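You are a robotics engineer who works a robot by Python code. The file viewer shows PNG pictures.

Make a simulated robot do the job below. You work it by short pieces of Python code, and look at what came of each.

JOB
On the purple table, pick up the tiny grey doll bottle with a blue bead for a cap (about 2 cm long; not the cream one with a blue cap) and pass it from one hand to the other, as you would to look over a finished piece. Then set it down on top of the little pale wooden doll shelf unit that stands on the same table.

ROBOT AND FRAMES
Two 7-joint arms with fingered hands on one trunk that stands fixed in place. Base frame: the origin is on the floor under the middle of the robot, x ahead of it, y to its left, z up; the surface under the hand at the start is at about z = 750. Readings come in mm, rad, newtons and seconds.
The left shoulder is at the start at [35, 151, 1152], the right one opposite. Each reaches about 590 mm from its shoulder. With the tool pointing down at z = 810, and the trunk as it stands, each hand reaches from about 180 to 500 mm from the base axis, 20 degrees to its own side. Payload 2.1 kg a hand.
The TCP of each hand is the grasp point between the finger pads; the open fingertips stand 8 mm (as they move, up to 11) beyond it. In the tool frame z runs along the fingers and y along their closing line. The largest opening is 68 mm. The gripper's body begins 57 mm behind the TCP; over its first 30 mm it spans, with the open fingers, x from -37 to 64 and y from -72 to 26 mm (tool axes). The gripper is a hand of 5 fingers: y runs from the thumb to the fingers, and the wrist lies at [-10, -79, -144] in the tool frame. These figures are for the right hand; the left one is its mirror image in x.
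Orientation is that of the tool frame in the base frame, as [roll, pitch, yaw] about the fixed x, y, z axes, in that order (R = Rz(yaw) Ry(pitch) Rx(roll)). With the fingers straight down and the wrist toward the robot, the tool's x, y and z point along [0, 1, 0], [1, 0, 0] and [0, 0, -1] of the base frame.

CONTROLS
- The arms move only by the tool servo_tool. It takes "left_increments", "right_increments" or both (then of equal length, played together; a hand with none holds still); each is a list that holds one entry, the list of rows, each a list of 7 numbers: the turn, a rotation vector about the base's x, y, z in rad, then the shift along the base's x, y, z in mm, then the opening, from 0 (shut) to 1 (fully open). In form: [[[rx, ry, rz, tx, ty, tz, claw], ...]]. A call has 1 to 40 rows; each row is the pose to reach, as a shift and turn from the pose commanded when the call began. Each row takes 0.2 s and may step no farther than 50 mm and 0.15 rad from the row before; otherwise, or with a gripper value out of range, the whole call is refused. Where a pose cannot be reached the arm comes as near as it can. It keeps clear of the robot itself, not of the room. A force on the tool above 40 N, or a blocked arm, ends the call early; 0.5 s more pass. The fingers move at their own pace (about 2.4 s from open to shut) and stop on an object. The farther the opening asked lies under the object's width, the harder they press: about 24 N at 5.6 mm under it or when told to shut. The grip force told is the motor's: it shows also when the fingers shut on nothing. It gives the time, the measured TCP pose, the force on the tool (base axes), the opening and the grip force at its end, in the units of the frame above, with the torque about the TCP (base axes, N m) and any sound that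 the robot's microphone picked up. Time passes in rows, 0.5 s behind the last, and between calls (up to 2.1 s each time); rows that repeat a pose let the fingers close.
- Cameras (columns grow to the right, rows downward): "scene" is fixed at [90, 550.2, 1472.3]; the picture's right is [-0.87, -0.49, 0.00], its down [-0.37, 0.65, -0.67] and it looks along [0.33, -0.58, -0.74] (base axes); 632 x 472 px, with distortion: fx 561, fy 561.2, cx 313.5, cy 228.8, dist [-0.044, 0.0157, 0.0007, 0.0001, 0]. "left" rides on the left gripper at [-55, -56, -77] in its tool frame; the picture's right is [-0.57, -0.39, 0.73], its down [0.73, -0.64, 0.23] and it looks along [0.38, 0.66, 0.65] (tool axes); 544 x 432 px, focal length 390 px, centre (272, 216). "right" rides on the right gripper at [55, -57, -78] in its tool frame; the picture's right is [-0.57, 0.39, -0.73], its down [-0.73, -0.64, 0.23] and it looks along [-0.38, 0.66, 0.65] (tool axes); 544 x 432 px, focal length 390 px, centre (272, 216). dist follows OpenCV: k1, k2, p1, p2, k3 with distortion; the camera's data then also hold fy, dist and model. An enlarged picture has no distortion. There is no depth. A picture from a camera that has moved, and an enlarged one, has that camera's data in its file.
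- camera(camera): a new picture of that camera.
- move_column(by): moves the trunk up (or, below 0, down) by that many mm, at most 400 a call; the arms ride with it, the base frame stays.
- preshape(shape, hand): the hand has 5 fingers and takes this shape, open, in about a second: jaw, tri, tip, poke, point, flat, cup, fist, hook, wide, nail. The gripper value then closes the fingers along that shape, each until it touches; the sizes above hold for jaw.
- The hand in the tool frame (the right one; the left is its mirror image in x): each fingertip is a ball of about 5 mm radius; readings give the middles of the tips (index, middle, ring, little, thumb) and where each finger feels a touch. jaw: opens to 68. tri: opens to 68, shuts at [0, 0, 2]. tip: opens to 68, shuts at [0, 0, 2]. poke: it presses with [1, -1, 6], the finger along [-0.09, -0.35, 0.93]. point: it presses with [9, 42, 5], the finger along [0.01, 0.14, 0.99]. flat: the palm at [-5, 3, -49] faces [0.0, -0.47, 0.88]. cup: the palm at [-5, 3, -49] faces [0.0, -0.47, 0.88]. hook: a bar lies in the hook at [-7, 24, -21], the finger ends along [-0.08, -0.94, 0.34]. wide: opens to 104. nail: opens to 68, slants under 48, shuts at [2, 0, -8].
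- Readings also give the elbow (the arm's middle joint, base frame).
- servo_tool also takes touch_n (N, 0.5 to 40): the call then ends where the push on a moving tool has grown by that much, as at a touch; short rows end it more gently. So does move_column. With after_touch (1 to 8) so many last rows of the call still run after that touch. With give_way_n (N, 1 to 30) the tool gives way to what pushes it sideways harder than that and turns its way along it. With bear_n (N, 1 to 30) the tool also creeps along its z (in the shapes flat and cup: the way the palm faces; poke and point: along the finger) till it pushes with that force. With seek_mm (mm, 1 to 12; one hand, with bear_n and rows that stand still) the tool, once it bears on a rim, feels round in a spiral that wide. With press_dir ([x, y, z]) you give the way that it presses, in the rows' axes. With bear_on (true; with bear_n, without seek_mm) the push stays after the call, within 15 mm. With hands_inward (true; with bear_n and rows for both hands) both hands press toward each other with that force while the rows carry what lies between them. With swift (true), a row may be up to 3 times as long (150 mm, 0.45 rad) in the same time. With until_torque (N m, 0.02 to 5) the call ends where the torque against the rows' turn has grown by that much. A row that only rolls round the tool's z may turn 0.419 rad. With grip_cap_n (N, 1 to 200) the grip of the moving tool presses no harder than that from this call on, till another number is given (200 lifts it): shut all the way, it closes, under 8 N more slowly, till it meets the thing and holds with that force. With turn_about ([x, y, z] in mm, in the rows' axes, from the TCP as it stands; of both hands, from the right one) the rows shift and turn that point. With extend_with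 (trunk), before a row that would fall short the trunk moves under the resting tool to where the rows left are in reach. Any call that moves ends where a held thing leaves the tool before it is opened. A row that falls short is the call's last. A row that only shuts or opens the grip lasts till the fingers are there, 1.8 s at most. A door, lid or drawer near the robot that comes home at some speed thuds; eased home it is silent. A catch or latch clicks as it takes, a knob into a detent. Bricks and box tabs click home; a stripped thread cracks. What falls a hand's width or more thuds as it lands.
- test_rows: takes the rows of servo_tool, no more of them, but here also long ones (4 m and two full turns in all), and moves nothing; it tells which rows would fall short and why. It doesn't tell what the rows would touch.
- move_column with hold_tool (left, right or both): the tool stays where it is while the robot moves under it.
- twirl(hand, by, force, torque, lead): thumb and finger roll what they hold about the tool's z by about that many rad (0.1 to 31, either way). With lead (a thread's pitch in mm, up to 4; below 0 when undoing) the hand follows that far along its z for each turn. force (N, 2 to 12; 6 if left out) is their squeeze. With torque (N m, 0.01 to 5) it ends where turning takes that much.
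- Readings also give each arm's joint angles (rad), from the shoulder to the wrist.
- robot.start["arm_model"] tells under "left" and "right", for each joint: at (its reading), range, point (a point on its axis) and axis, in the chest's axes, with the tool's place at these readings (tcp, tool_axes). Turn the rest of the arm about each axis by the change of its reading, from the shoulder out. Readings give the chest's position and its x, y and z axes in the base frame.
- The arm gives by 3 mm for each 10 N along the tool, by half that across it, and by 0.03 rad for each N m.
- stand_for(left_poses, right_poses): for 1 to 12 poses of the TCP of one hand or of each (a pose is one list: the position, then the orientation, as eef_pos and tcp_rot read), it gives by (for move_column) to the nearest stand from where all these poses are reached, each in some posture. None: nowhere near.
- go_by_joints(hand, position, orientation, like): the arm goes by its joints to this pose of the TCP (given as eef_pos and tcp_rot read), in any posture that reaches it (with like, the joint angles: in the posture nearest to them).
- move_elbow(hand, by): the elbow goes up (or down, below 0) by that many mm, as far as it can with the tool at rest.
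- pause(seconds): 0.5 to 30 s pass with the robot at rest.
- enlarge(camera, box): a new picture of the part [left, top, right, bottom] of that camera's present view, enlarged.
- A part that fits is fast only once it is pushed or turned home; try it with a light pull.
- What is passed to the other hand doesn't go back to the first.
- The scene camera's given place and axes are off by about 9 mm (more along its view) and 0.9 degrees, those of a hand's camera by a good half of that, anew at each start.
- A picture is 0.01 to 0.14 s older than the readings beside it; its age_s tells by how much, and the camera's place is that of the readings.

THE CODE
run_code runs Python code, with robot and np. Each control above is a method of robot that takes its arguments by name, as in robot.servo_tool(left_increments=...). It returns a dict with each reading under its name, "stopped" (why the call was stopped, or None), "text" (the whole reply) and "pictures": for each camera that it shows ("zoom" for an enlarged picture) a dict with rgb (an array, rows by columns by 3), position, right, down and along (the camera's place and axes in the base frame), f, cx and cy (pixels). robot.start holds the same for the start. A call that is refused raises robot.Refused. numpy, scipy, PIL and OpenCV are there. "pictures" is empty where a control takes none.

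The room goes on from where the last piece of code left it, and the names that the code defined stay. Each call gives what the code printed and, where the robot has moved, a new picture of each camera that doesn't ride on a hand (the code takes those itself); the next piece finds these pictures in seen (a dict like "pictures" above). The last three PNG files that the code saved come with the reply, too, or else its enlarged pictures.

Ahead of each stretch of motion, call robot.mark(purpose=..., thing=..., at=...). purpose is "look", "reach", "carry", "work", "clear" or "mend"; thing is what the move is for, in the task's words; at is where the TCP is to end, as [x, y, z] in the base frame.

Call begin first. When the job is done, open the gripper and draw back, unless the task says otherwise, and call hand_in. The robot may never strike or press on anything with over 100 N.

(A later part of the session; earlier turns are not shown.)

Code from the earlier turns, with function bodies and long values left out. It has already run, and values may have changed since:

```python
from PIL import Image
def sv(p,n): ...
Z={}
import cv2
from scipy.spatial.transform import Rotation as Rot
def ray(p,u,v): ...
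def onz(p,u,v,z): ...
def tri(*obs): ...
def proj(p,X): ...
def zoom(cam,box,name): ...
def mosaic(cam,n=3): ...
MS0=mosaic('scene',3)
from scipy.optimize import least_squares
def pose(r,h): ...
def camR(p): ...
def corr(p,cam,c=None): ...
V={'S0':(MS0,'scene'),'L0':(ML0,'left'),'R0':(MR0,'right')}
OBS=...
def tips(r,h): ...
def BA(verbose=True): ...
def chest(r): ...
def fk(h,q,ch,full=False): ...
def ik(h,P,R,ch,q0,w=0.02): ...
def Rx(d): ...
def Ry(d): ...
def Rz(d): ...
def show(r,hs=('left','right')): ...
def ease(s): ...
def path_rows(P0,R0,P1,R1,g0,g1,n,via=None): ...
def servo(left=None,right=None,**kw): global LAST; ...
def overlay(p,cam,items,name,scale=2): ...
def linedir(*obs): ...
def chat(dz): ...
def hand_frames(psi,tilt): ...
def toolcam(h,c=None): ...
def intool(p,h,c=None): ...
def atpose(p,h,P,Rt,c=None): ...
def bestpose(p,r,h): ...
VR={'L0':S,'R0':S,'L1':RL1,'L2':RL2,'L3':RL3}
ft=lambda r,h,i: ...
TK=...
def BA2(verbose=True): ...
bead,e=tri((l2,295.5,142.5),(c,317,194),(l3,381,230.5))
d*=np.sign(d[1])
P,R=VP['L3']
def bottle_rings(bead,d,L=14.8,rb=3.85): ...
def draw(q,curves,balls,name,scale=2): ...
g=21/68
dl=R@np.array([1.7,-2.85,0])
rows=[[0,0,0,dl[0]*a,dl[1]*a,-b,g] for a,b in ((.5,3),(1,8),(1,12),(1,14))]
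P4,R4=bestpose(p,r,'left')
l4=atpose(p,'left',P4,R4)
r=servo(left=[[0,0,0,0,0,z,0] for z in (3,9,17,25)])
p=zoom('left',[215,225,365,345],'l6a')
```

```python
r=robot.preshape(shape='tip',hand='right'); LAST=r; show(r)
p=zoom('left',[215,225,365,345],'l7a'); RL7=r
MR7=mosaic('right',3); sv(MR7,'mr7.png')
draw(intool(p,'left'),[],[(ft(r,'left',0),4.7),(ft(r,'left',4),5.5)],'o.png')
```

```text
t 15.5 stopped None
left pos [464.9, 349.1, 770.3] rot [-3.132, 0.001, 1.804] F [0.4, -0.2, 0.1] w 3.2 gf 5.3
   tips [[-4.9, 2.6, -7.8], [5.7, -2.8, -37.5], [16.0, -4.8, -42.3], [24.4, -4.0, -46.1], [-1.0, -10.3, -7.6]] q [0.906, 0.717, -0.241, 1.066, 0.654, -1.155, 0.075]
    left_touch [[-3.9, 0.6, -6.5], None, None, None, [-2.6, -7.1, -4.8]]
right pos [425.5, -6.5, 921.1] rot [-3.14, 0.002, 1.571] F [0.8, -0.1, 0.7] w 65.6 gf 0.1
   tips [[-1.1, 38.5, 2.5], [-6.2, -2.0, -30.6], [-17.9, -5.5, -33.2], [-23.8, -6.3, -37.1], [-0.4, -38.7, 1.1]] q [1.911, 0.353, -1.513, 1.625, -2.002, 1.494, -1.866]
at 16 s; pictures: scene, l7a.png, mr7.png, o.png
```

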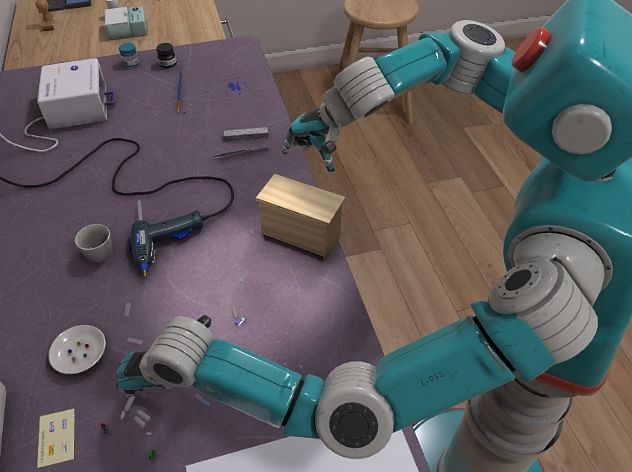

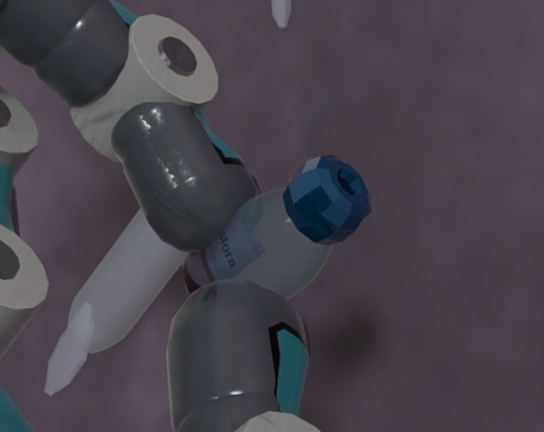

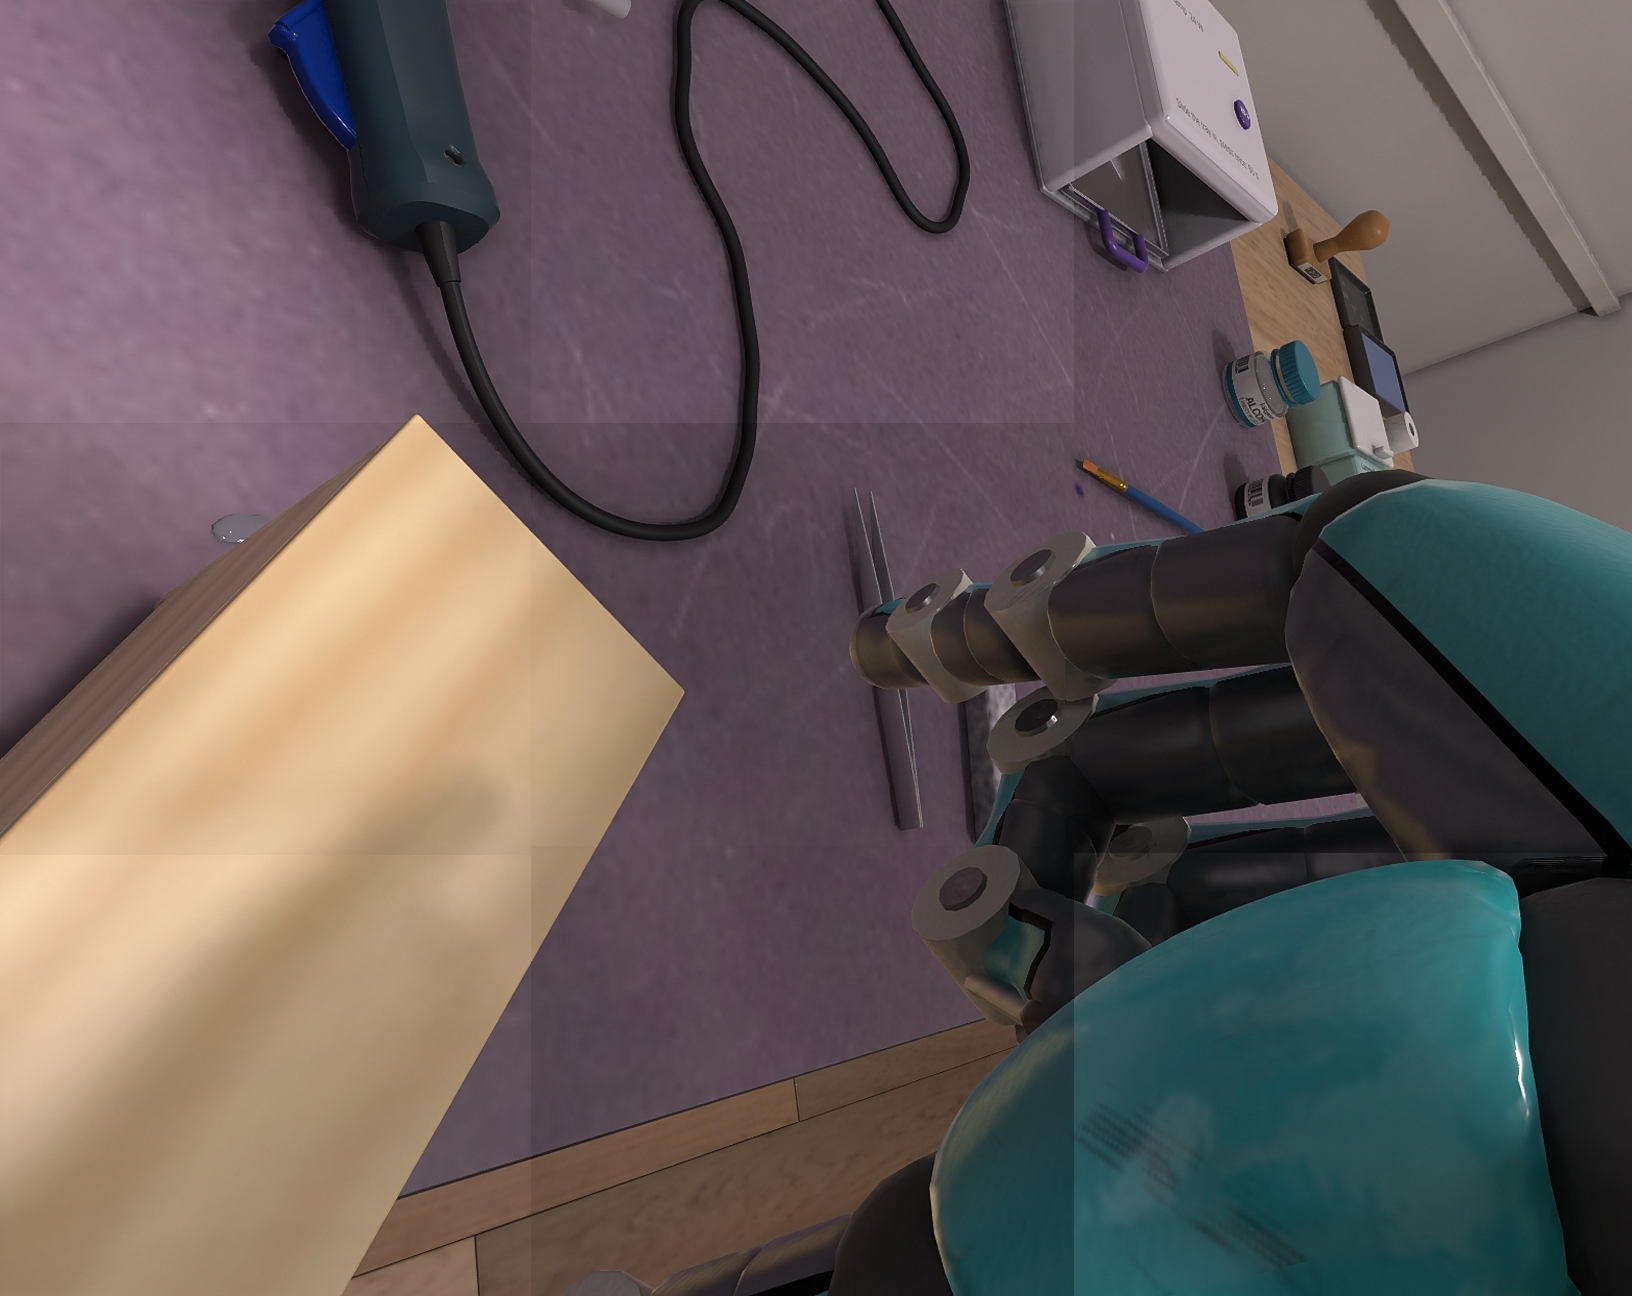

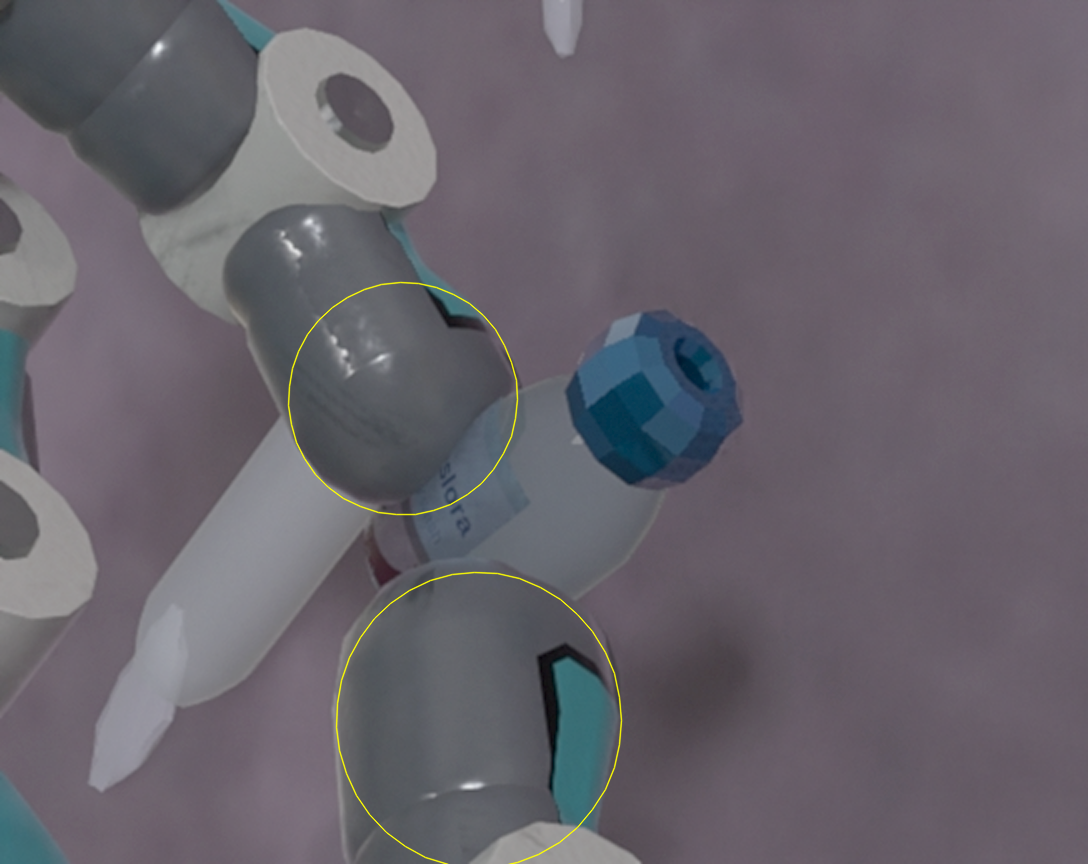

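```python
V['R7']=(MR7,'right');VR['R7']=RL7
for n,uv in dict(shA=(417,414),shB=(685,691),dot=(1079,490),uv=(1242,114),sc2=(455,155)).items(): OBS[n].append(('R7',*uv))
TK.append(('R7',ft(RL7,'right',0),888,650))
PT,zt=BA2(); print(PT['shA'],PT['shB'])
q4=intool(Z['l4a'],'left'); b4=onz(q4,288,156.5,-6.2); D4=np.linalg.norm(b4-q4['position'])
for h in (2.4,2.7,3.0): print(h,proj(q4,b4+h*np.array([-1,0,-.08])))
q7=intool(Z['l7a'],'left'); o,dd=ray(q7,327,199.5)
for k in (0.95,0.96,0.97,0.98):
    b7=o+dd*D4*k; o2,d2=ray(q7,349,181); t=(b7-o2)@d2; pp=np.linalg.norm(o2+d2*t-b7); H=o2+d2*(t-np.sqrt(2.6**2-pp**2)); ax=(b7-H)/2.6
    print(k,b7,ax,b7+ax*10.5,proj(q7,b7+ax*15))
```

```text
{'scene': array([-5.789, -5.201, 10.688,  0.008, -0.004, -0.006]), 'left': array([ -0.291,  -4.923, -12.317,  -0.009,   0.004,  -0.002]), 'right': array([ 1.311, -2.529, 12.296,  0.002,  0.005,  0.008])} zt 749.8750957771772 rms 0.39988995831443624
[[-0.083 -0.088  0.066 -0.    -0.     0.   ]
 [ 0.064  0.087  0.32   0.    -0.    -0.   ]
 [ 0.012  0.205 -0.114  0.     0.     0.   ]
 [ 0.028  0.031 -0.358 -0.     0.001 -0.   ]
 [-0.035 -0.181  0.571  0.    -0.001  0.   ]
 [-0.11  -0.062 -0.479 -0.    -0.    -0.   ]]
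L0 [ 3.554 -2.04 ]
L0 [-1.035 -1.068]
L0 [ 2.054 -3.692]
R0 [ 2.137 -2.533]
R0 [-0.133 -4.866]
R0 [ 0.195 -0.834]
L1 [-6.426  4.249]
L2 [1.368 5.305]
L2 [-0.381 -4.17 ]
R7 [-0.29   8.025]
[496.309  37.802 842.454] [500.079 -24.667 843.653]
2.4 [304.278 135.576]
2.7 [306.334 132.933]
3.0 [308.396 130.283]
0.95 [-15.379  -6.733  -7.882] [0.983 0.176 0.061] [-5.063 -4.886 -7.245] [210.505 297.461]
0.96 [-14.875  -6.159  -7.049] [0.985 0.168 0.047] [-4.536 -4.396 -6.555] [210.163 297.749]
0.97 [-14.371  -5.586  -6.215] [0.987 0.16  0.033] [-4.011 -3.908 -5.868] [209.818 298.04 ]
0.98 [-13.866  -5.013  -5.381] [0.988 0.151 0.019] [-3.489 -3.423 -5.186] [209.469 298.333]
at 16 s; pictures: none, as the robot has not moved
```

```python
bL=np.array([-14.3,-5.6,-6.2]); aL=np.array([0.985,0.17,0.02]); aL/=np.linalg.norm(aL)
def rel_frame(aL):
    y=np.array([0,0,-1.]); y-=aL*(y@aL); y/=np.linalg.norm(y); return np.array([np.cross(y,aL),y,aL]).T
H=np.array([385,120,885.])
_,RRg=hand_frames(48,20); RLg=RRg@rel_frame(aL).T
PLg=H-RLg@bL; PRpre=H-24*RRg[:,2]
ch=chest(LAST)
for h,P_,R_ in (('left',PLg,RLg),('right',PRpre,RRg),('right',H,RRg)):
    q,e,m=ik(h,P_,R_,ch,np.array(LAST[h+'_joint angles'])); print(h,P_,q,e,m,fk(h,q,ch,True)[2][[3,5]].round())
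PL,RL=pose(LAST,'left'); PR,RR=pose(LAST,'right')
print(np.degrees(Rot.from_matrix(RLg@RL.T).magnitude()),np.degrees(Rot.from_matrix(RRg@RR.T).magnitude()))
n=20; gR=19/68
rowsL=path_rows(PL,RL,PLg,RLg,0,0,n,via=[440,300,880]); rowsR=path_rows(PR,RR,PRpre,RRg,1,gR,n,via=PRpre-35*RRg[:,2]+[10,-20,0])
print(robot.test_rows(left_increments=[rowsL],right_increments=[rowsR])['text'])
ex=list(rowsR[-1]); ex[3:6]=list(H-PR)
print(robot.test_rows(left_increments=[rowsL+[rowsL[-1]]],right_increments=[rowsR+[ex]])['text'])
```

```text
left [387.056 117.671 868.732] [ 1.099  0.643 -0.612  1.036  2.042 -1.584  0.077] 0.0019951187379628724 0.42349215781571936 [[214. 269. 907.]
 [417. 270. 924.]]
right [379.507 113.9   907.553] [ 1.894  0.259 -1.682  1.787 -2.248  0.786 -2.072] 0.0015959688612858524 0.6145352846062018 [[ 267. -184. 1032.]
 [ 304.   15. 1016.]]
right [385. 120. 885.] [ 1.817  0.226 -1.697  1.737 -2.33   0.765 -2.063] 0.0025635764038239722 0.5324706868330691 [[ 270. -177. 1015.]
 [ 310.   22.  993.]]
80.68775827990888 51.81268045813166
every row is in reach
left fingertips at the last pose, as now bent (base frame): [[394.0, 119.0, 876.0], [410.0, 148.0, 878.0], [412.0, 155.0, 870.0], [415.0, 161.0, 864.0], [384.0, 129.0, 874.0]]
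right fingertips at the last pose, as now bent (base frame): [[403.0, 140.0, 918.0], [375.0, 100.0, 935.0], [380.0, 90.0, 937.0], [384.0, 83.0, 940.0], [354.0, 86.0, 893.0]]
every row is in reach
left fingertips at the last pose, as now bent (base frame): [[394.0, 119.0, 876.0], [410.0, 148.0, 878.0], [412.0, 155.0, 870.0], [415.0, 161.0, 864.0], [384.0, 129.0, 874.0]]
right fingertips at the last pose, as now bent (base frame): [[408.0, 146.0, 896.0], [380.0, 106.0, 912.0], [386.0, 96.0, 914.0], [389.0, 89.0, 917.0], [359.0, 92.0, 870.0]]
at 16 s; pictures: scene
```

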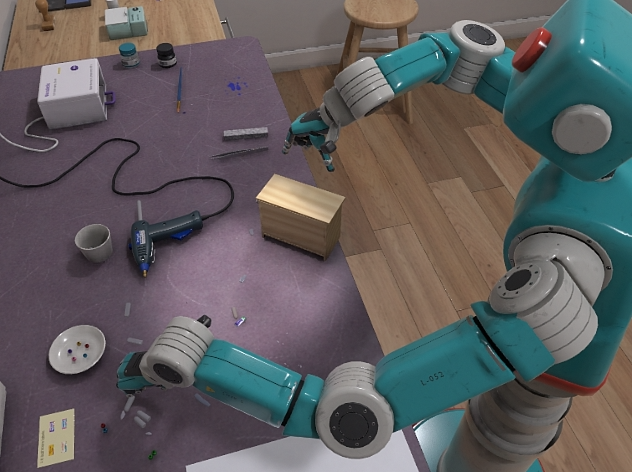

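```python
robot.mark(purpose='carry',thing='tiny grey doll bottle, to pass it to the right hand',at=[float(v) for v in PLg])
r=servo(left=rowsL,right=rowsR); show(r); R8=r
zoom('left',[200,150,420,325],'l8a'); zoom('right',[90,200,340,398],'r8a')
uv=proj(corr(MS0,'scene'),H)/3; zoom('scene',[uv[0]-55,uv[1]-45,uv[0]+55,uv[1]+37],'s8a')
```

```text
t 20.6 stopped None
left pos [387.6, 117.1, 871.1] rot [-2.718, 1.16, 1.303] F [0.0, 0.6, -1.1] w 1.2 gf 5.3
   tips [[-3.7, 3.4, -7.6], [5.7, -2.8, -37.5], [15.9, -3.3, -42.3], [24.4, -4.0, -46.1], [-2.6, -10.2, -7.5]] q [0.967, 0.442, -0.131, 1.119, 1.648, -1.803, 0.194]
    left_touch [[-1.9, 0.2, -5.1], None, None, None, [-0.4, -6.9, -5.1]]
right pos [378.3, 114.0, 907.9] rot [2.793, 0.0, 2.406] F [0.1, -0.4, 0.2] w 19.1 gf 0.0
   tips [[0.0, 13.9, 2.0], [-6.0, -2.1, -31.5], [-16.3, -5.2, -36.2], [-24.2, -4.8, -40.6], [-0.2, -14.3, 1.8]] q [1.761, 0.283, -1.527, 1.836, -2.29, 0.918, -2.162]
at 21 s; pictures: scene, l8a.png, r8a.png, s8a.png
```

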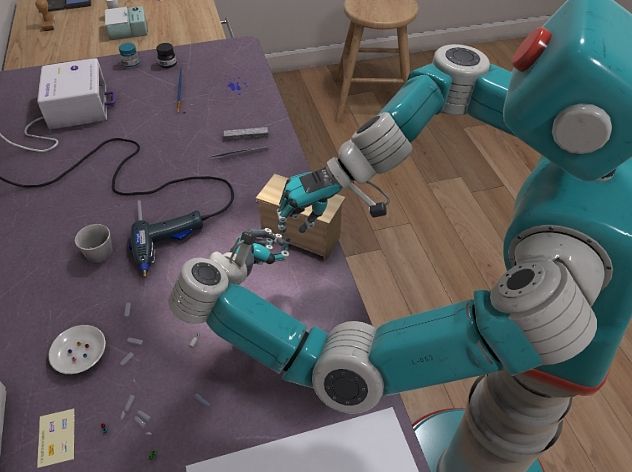

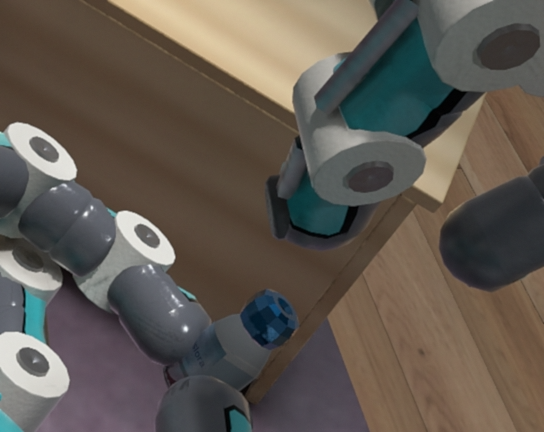

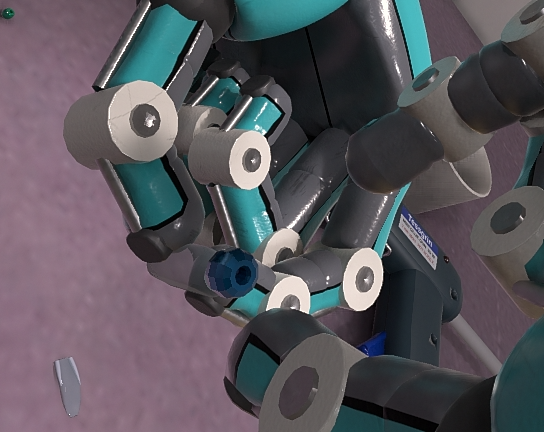

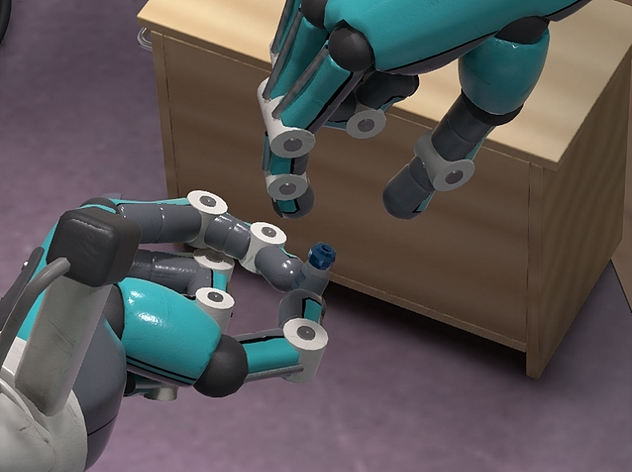

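```python
def up(p,name,s=2):
    im=cv2.resize(np.asarray(p['rgb']).astype('uint8'),None,fx=s,fy=s,interpolation=cv2.INTER_CUBIC); Image.fromarray((255*(im/255.)**0.7).astype('uint8')).save(name)
a=zoom('left',[255,235,345,307+14],'l8b'); b=zoom('right',[140,285,230,357],'r8b'); c=zoom('scene',[245,200,335,267],'s8b')
up(a,'u1.png');up(b,'u2.png');up(c,'u3.png')
```

```text
at 21 s; pictures: u1.png, u2.png, u3.png
```

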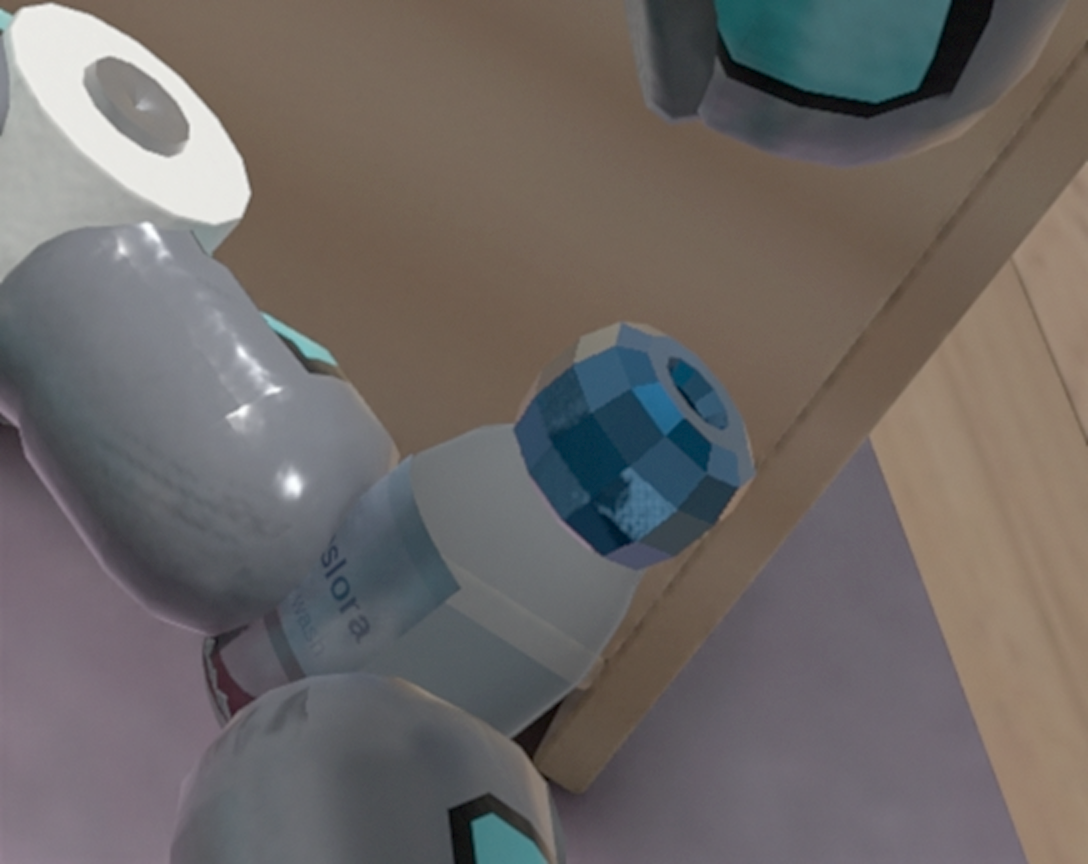

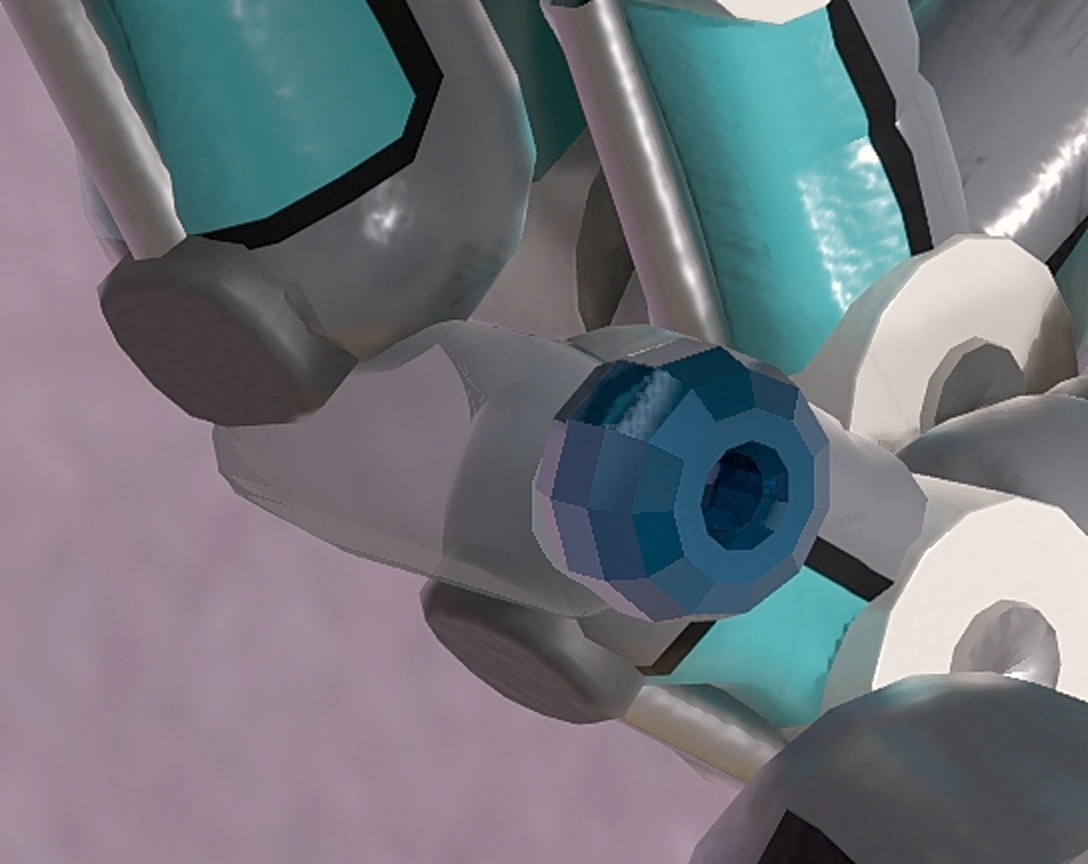

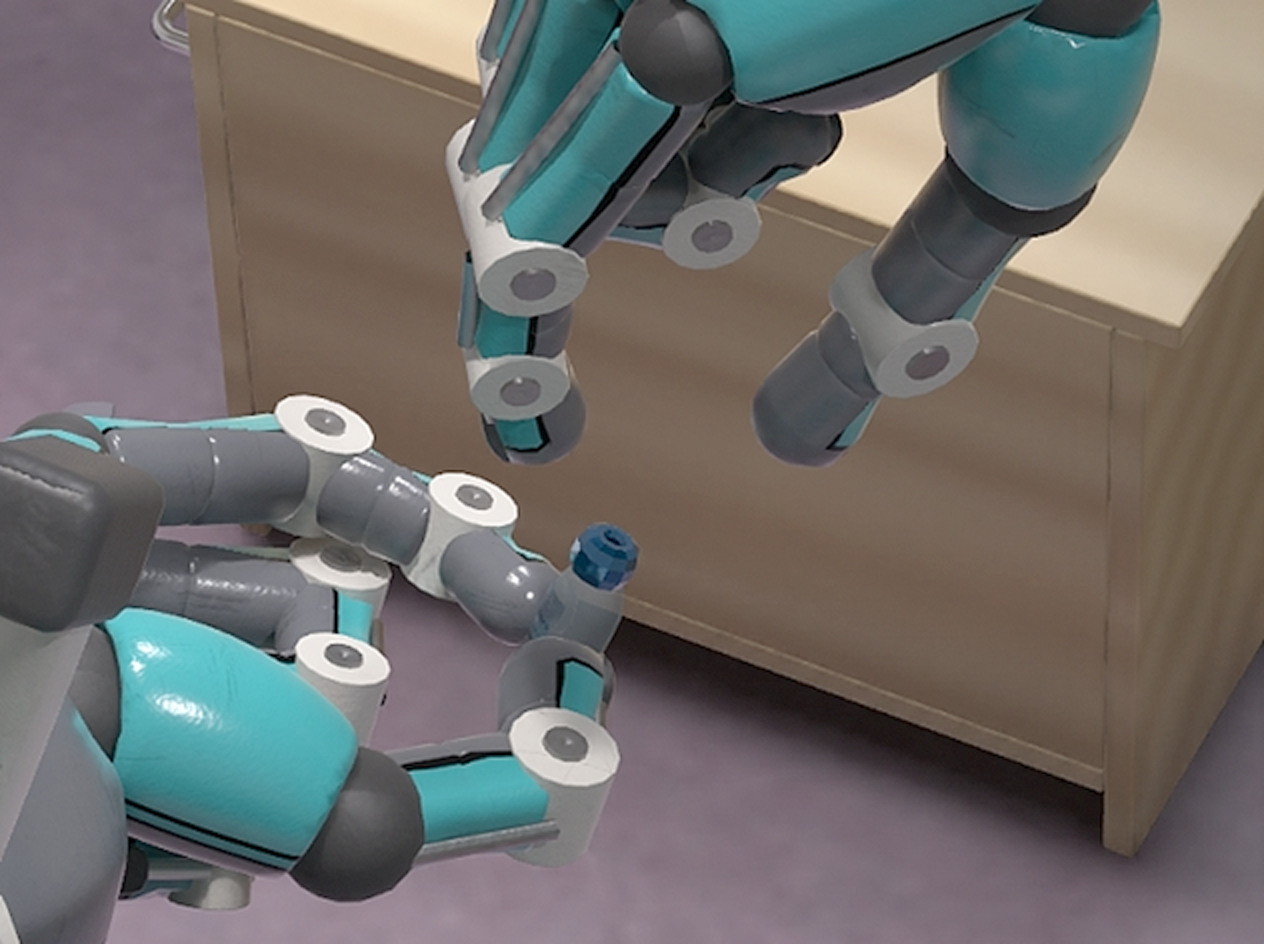

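```python
def local(r,views,obs,toolpts):
    # views: name->(pic,cam); obs: point->[(view,u,v)]; toolpts: point->(hand,xyz)
    bp={h:bestpose([p for p,c in views.values() if c==h][0],r,h) for h in ('left','right')}
    names=list(obs)
    def build(x):
        ps={h:(bp[h][0]+x[6*i:6*i+3],Rot.from_rotvec(x[6*i+3:6*i+6]).as_matrix()@bp[h][1]) for i,h in enumerate(('left','right'))}
        C={}
        for v,(p,c) in views.items():
            if c=='scene': C[v]=corr(p,'scene'); C[v]['position']=C[v]['position']+x[12:15]
            else: C[v]=atpose(p,c,*ps[c])
        return ps,C
    _,C=build(np.zeros(15)); X0=np.array([tri(*[(C[v],a,b) for v,a,b in obs[n]])[0] for n in names])
    def res(x):
        ps,C=build(x); X=x[15:].reshape(-1,3); rs=[]
        for n,P in zip(names,X):
            for v,a,b in obs[n]:
                o,d=ray(C[v],a,b); s=(0.15 if views[v][1]!='scene' else 0.25)*(2.5 if n in toolpts else 1); rs+=list(np.cross(P-o,d)/s)
            if n in toolpts:
                h,t=toolpts[n]; rs+=list((ps[h][0]+ps[h][1]@t-P)/0.6)
        return np.r_[rs,x[:15]/np.array([1,1,1,.004,.004,.004]*2+[2,2,2])]
    s=least_squares(res,np.r_[np.zeros(15),X0.ravel()],x_scale='jac',loss='soft_l1')
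    ps,C=build(s.x); print('adj',s.x[:15],'rms',np.sqrt(np.mean(s.fun**2)))
    return ps,C,dict(zip(names,s.x[15:].reshape(-1,3)))
views={k:(Z[k],{'l':'left','r':'right','s':'scene'}[k[0]]) for k in ('l8a','l8b','r8a','r8b','s8b')}
def h2(v,a,b): return (v,a/2-.25,b/2-.25)
obs=dict(bead=[h2('l8b',635,447),h2('r8b',683,484),h2('s8b',604,557)],hole=[h2('l8b',698,393),h2('r8b',745,495),h2('s8b',614,539)],
 lid=[h2('l8b',140,104),h2('r8b',1012,655),h2('s8b',474,496)],lip=[('l8a',44,148),('r8a',366,279),h2('s8b',324,420)],ltp=[('r8a',147,120),h2('s8b',566,743)],
 lmd=[('l8a',33,361),('r8a',252,159),h2('s8b',344,654)],rid=[('l8a',369,177),('r8a',425,78),h2('s8b',519,390)],rip=[('l8a',507,47),h2('s8b',534,284)],
 rmd=[('r8a',509,219),h2('s8b',712,235)],rt=[('l8a',484,246),('r8a',279,362),h2('s8b',805,414)],ri=[('r8a',384,157),h2('s8b',540,419),('l8a',321,196)])
ps,C,X=local(R8,views,obs,dict(rt=('right',ft(R8,'right',4)),ri=('right',ft(R8,'right',0))))
for n in X: print(n,X[n],'R',ps['right'][1].T@(X[n]-ps['right'][0]),'L',ps['left'][1].T@(X[n]-ps['left'][0]))
ax=X['bead']-X['hole']; print(np.linalg.norm(ax)); ax/=np.linalg.norm(ax); print('axis R',ps['right'][1].T@ax,'L',ps['left'][1].T@ax)
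balls=[(ps[h][0]+ps[h][1]@ft(R8,h,i),rad) for h in ps for i,rad in ((0,4.7),(4,5.4))]
for B,_ in balls[:2]: print('left tip in R',ps['right'][1].T@(B-ps['right'][0]))
for k,v in enumerate(('l8a','r8a','s8b')): draw(C[v],bottle_rings(X['bead'],ax),balls,'u%d.png'%(k+1))
```

```text
adj [-0.424  0.831  0.34  -0.001 -0.001  0.001  0.571 -0.478 -0.282  0.001  0.    -0.    -0.431 -0.915 -0.203] rms 0.25695816997755694
bead [384.53  117.483 885.033] R [-1.907 -0.256 23.215] L [-13.939  -4.371  -3.452]
hole [383.939 116.478 887.23 ] R [-2.145 -0.576 20.76 ] L [-16.402  -4.58   -3.186]
lid [402.495 113.528 880.045] R [-17.869   6.634  31.027] L [-8.968 12.847 -9.943]
lip [418.775 115.19  883.962] R [-28.802  19.416  31.511] L [-10.191  23.914 -22.559]
ltp [375.758 138.958 884.268] R [19.023  8.874 27.371] L [ -5.931 -24.06  -12.774]
lmd [402.636 137.163 879.669] R [-2.085 23.03  37.414] L [  0.461  -1.255 -26.405]
rid [385.084 129.657 920.317] R [ 5.887 20.645 -6.716] L [-41.574 -17.007 -25.134]
rip [382.657 129.705 936.538] R [  7.725  24.702 -22.501] L [-56.694 -21.558 -29.572]
rmd [376.234 108.872 927.51 ] R [ -1.531   3.065 -20.787] L [-57.091 -12.527  -7.777]
rt [369.72  103.45  900.359] R [ -0.368 -14.121   1.847] L [-34.959  -9.938   9.901]
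ri [387.356 123.505 910.181] R [ 0.063 14.331  1.767] L [-34.395  -9.876 -18.549]
2.487194123312414
axis R [0.095 0.128 0.987] L [ 0.991  0.084 -0.107]
left tip in R [-7.666  4.23  34.578]
left tip in R [ 5.909  3.913 33.238]
at 21 s; pictures: u1.png, u2.png, u3.png
```

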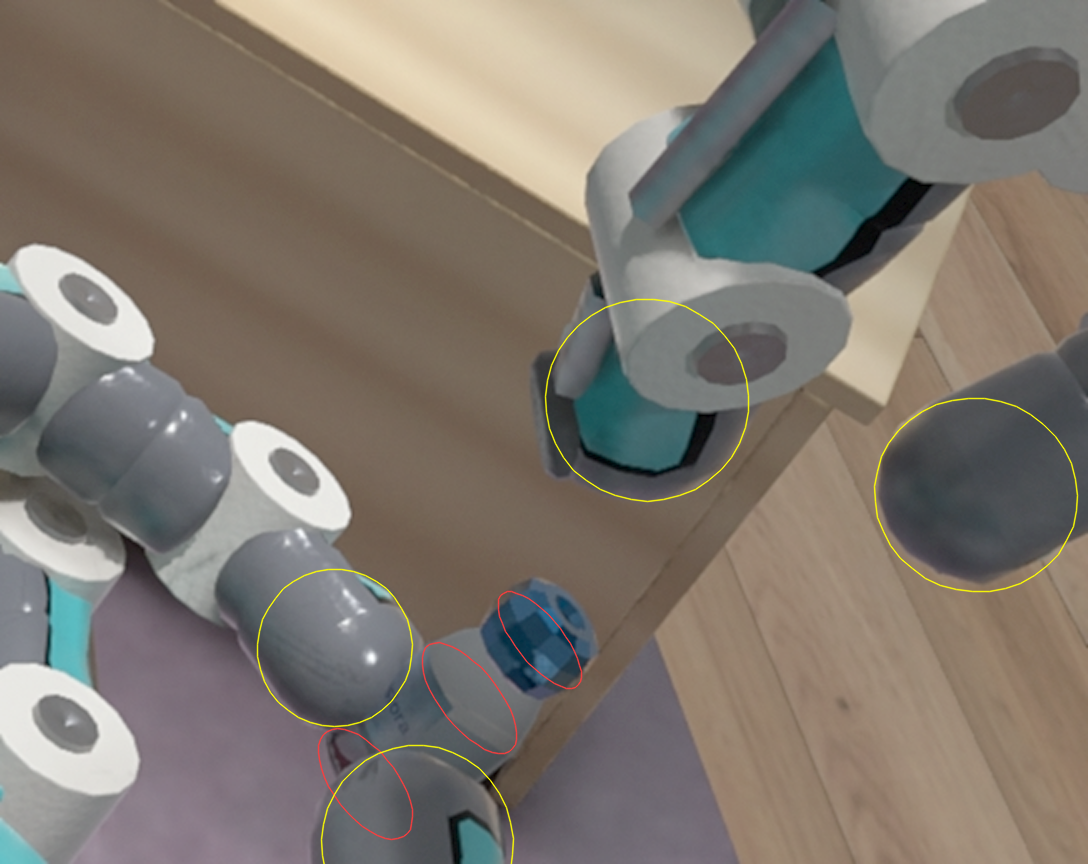

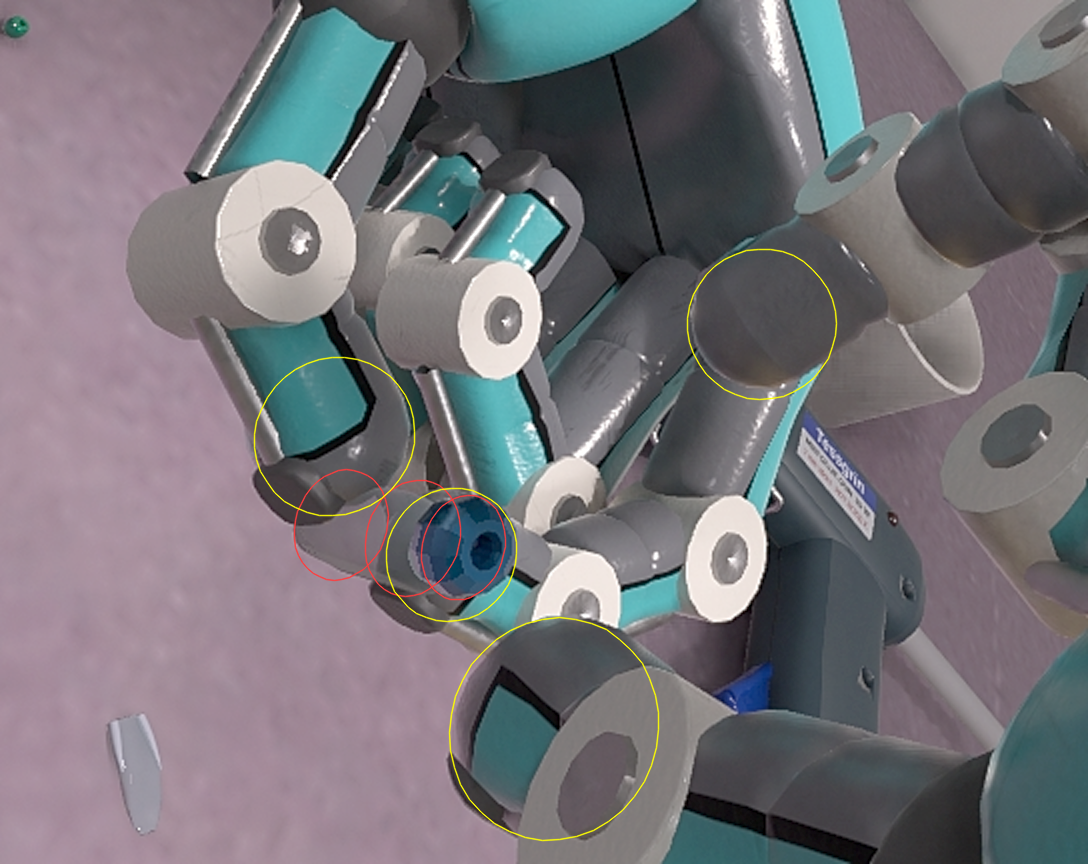

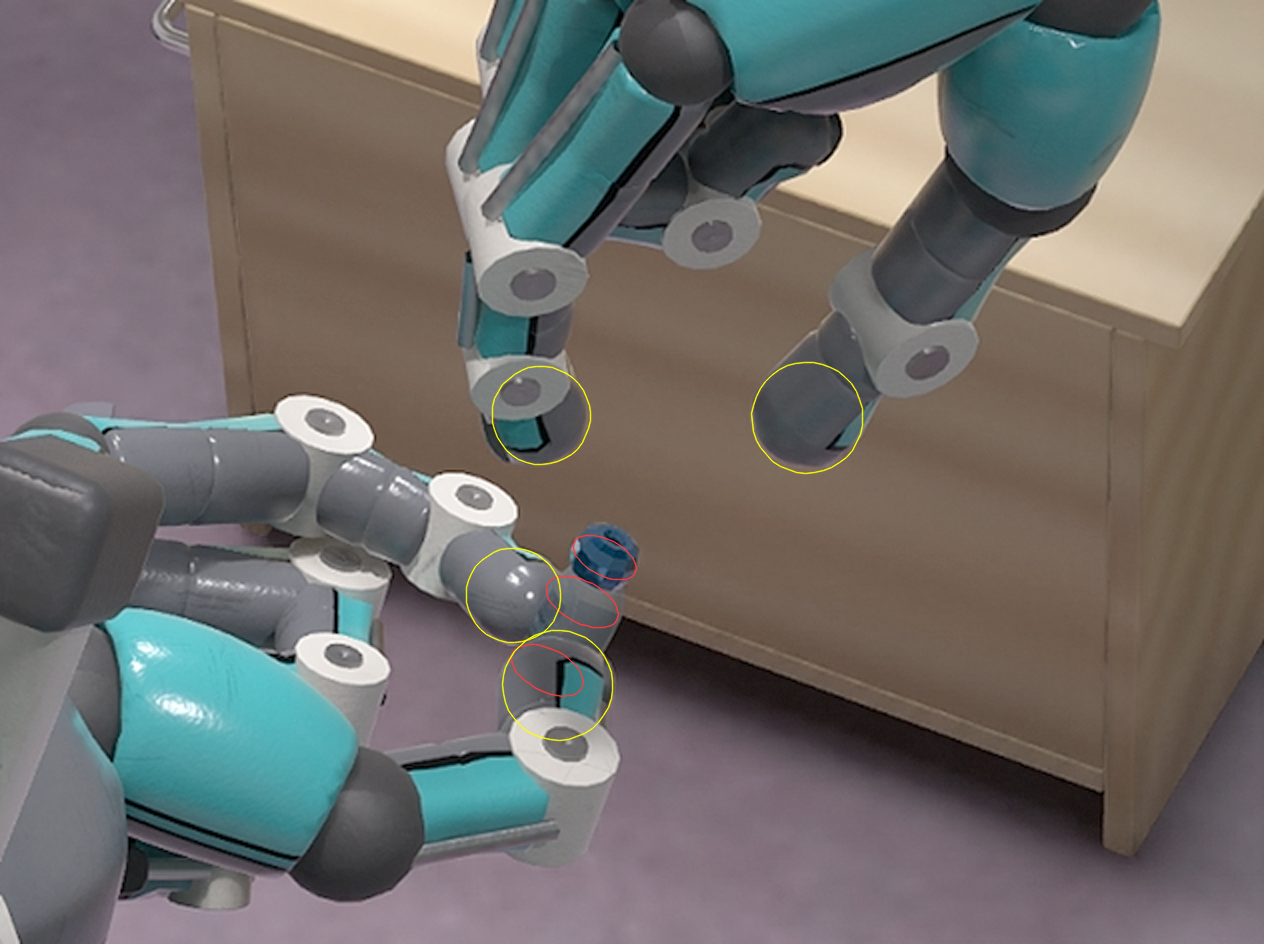

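```python
P0,R0_=ps['right']; aR=np.array([0.085,0.11,0.99]); aR/=np.linalg.norm(aR)
rv=np.cross([0,0,1],aR); Rn=R0_@Rot.from_rotvec(rv).as_matrix()
Pn=X['bead']+2.1*Rn[:,2]-Rn@np.array([-0.15,0,1.9])
robot.mark(purpose='reach',thing='tiny grey doll bottle held by the left hand',at=[float(v) for v in Pn])
rows=path_rows(P0,R0_,Pn,Rn,gR,gR,6,via=Pn-12*Rn[:,2])
r=servo(right=rows); show(r); R9=r
a=zoom('left',[215,205,395,348],'l9a'); b=zoom('right',[130,220,330,379],'r9a'); c=zoom('scene',[245,205,335,272],'s9b')
up(a,'u1.png');up(b,'u2.png');up(c,'u3.png')
```

```text
t 22.4 stopped None
left pos [387.7, 117.0, 871.1] rot [-2.718, 1.16, 1.303] F [-0.1, -0.1, -0.6] w 1.1 gf 5.0
   tips [[-3.7, 3.4, -7.6], [5.7, -2.8, -37.5], [15.9, -3.3, -42.3], [24.4, -4.0, -46.1], [-2.6, -10.2, -7.5]] q [0.967, 0.442, -0.131, 1.119, 1.648, -1.803, 0.194]
    left_touch [[-1.8, 0.3, -5.2], None, None, None, [-1.0, -7.8, -5.2]]
right pos [385.2, 116.5, 886.5] rot [2.681, -0.078, 2.441] F [0.0, -0.1, -0.1] w 19.1 gf 0.1
   tips [[0.0, 13.9, 2.0], [-6.0, -2.1, -31.5], [-16.3, -5.2, -36.2], [-24.2, -4.8, -40.6], [-0.2, -14.3, 1.8]] q [1.606, 0.33, -1.518, 1.833, -2.478, 0.757, -2.119]
at 22 s; pictures: scene, u1.png, u2.png, u3.png
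```

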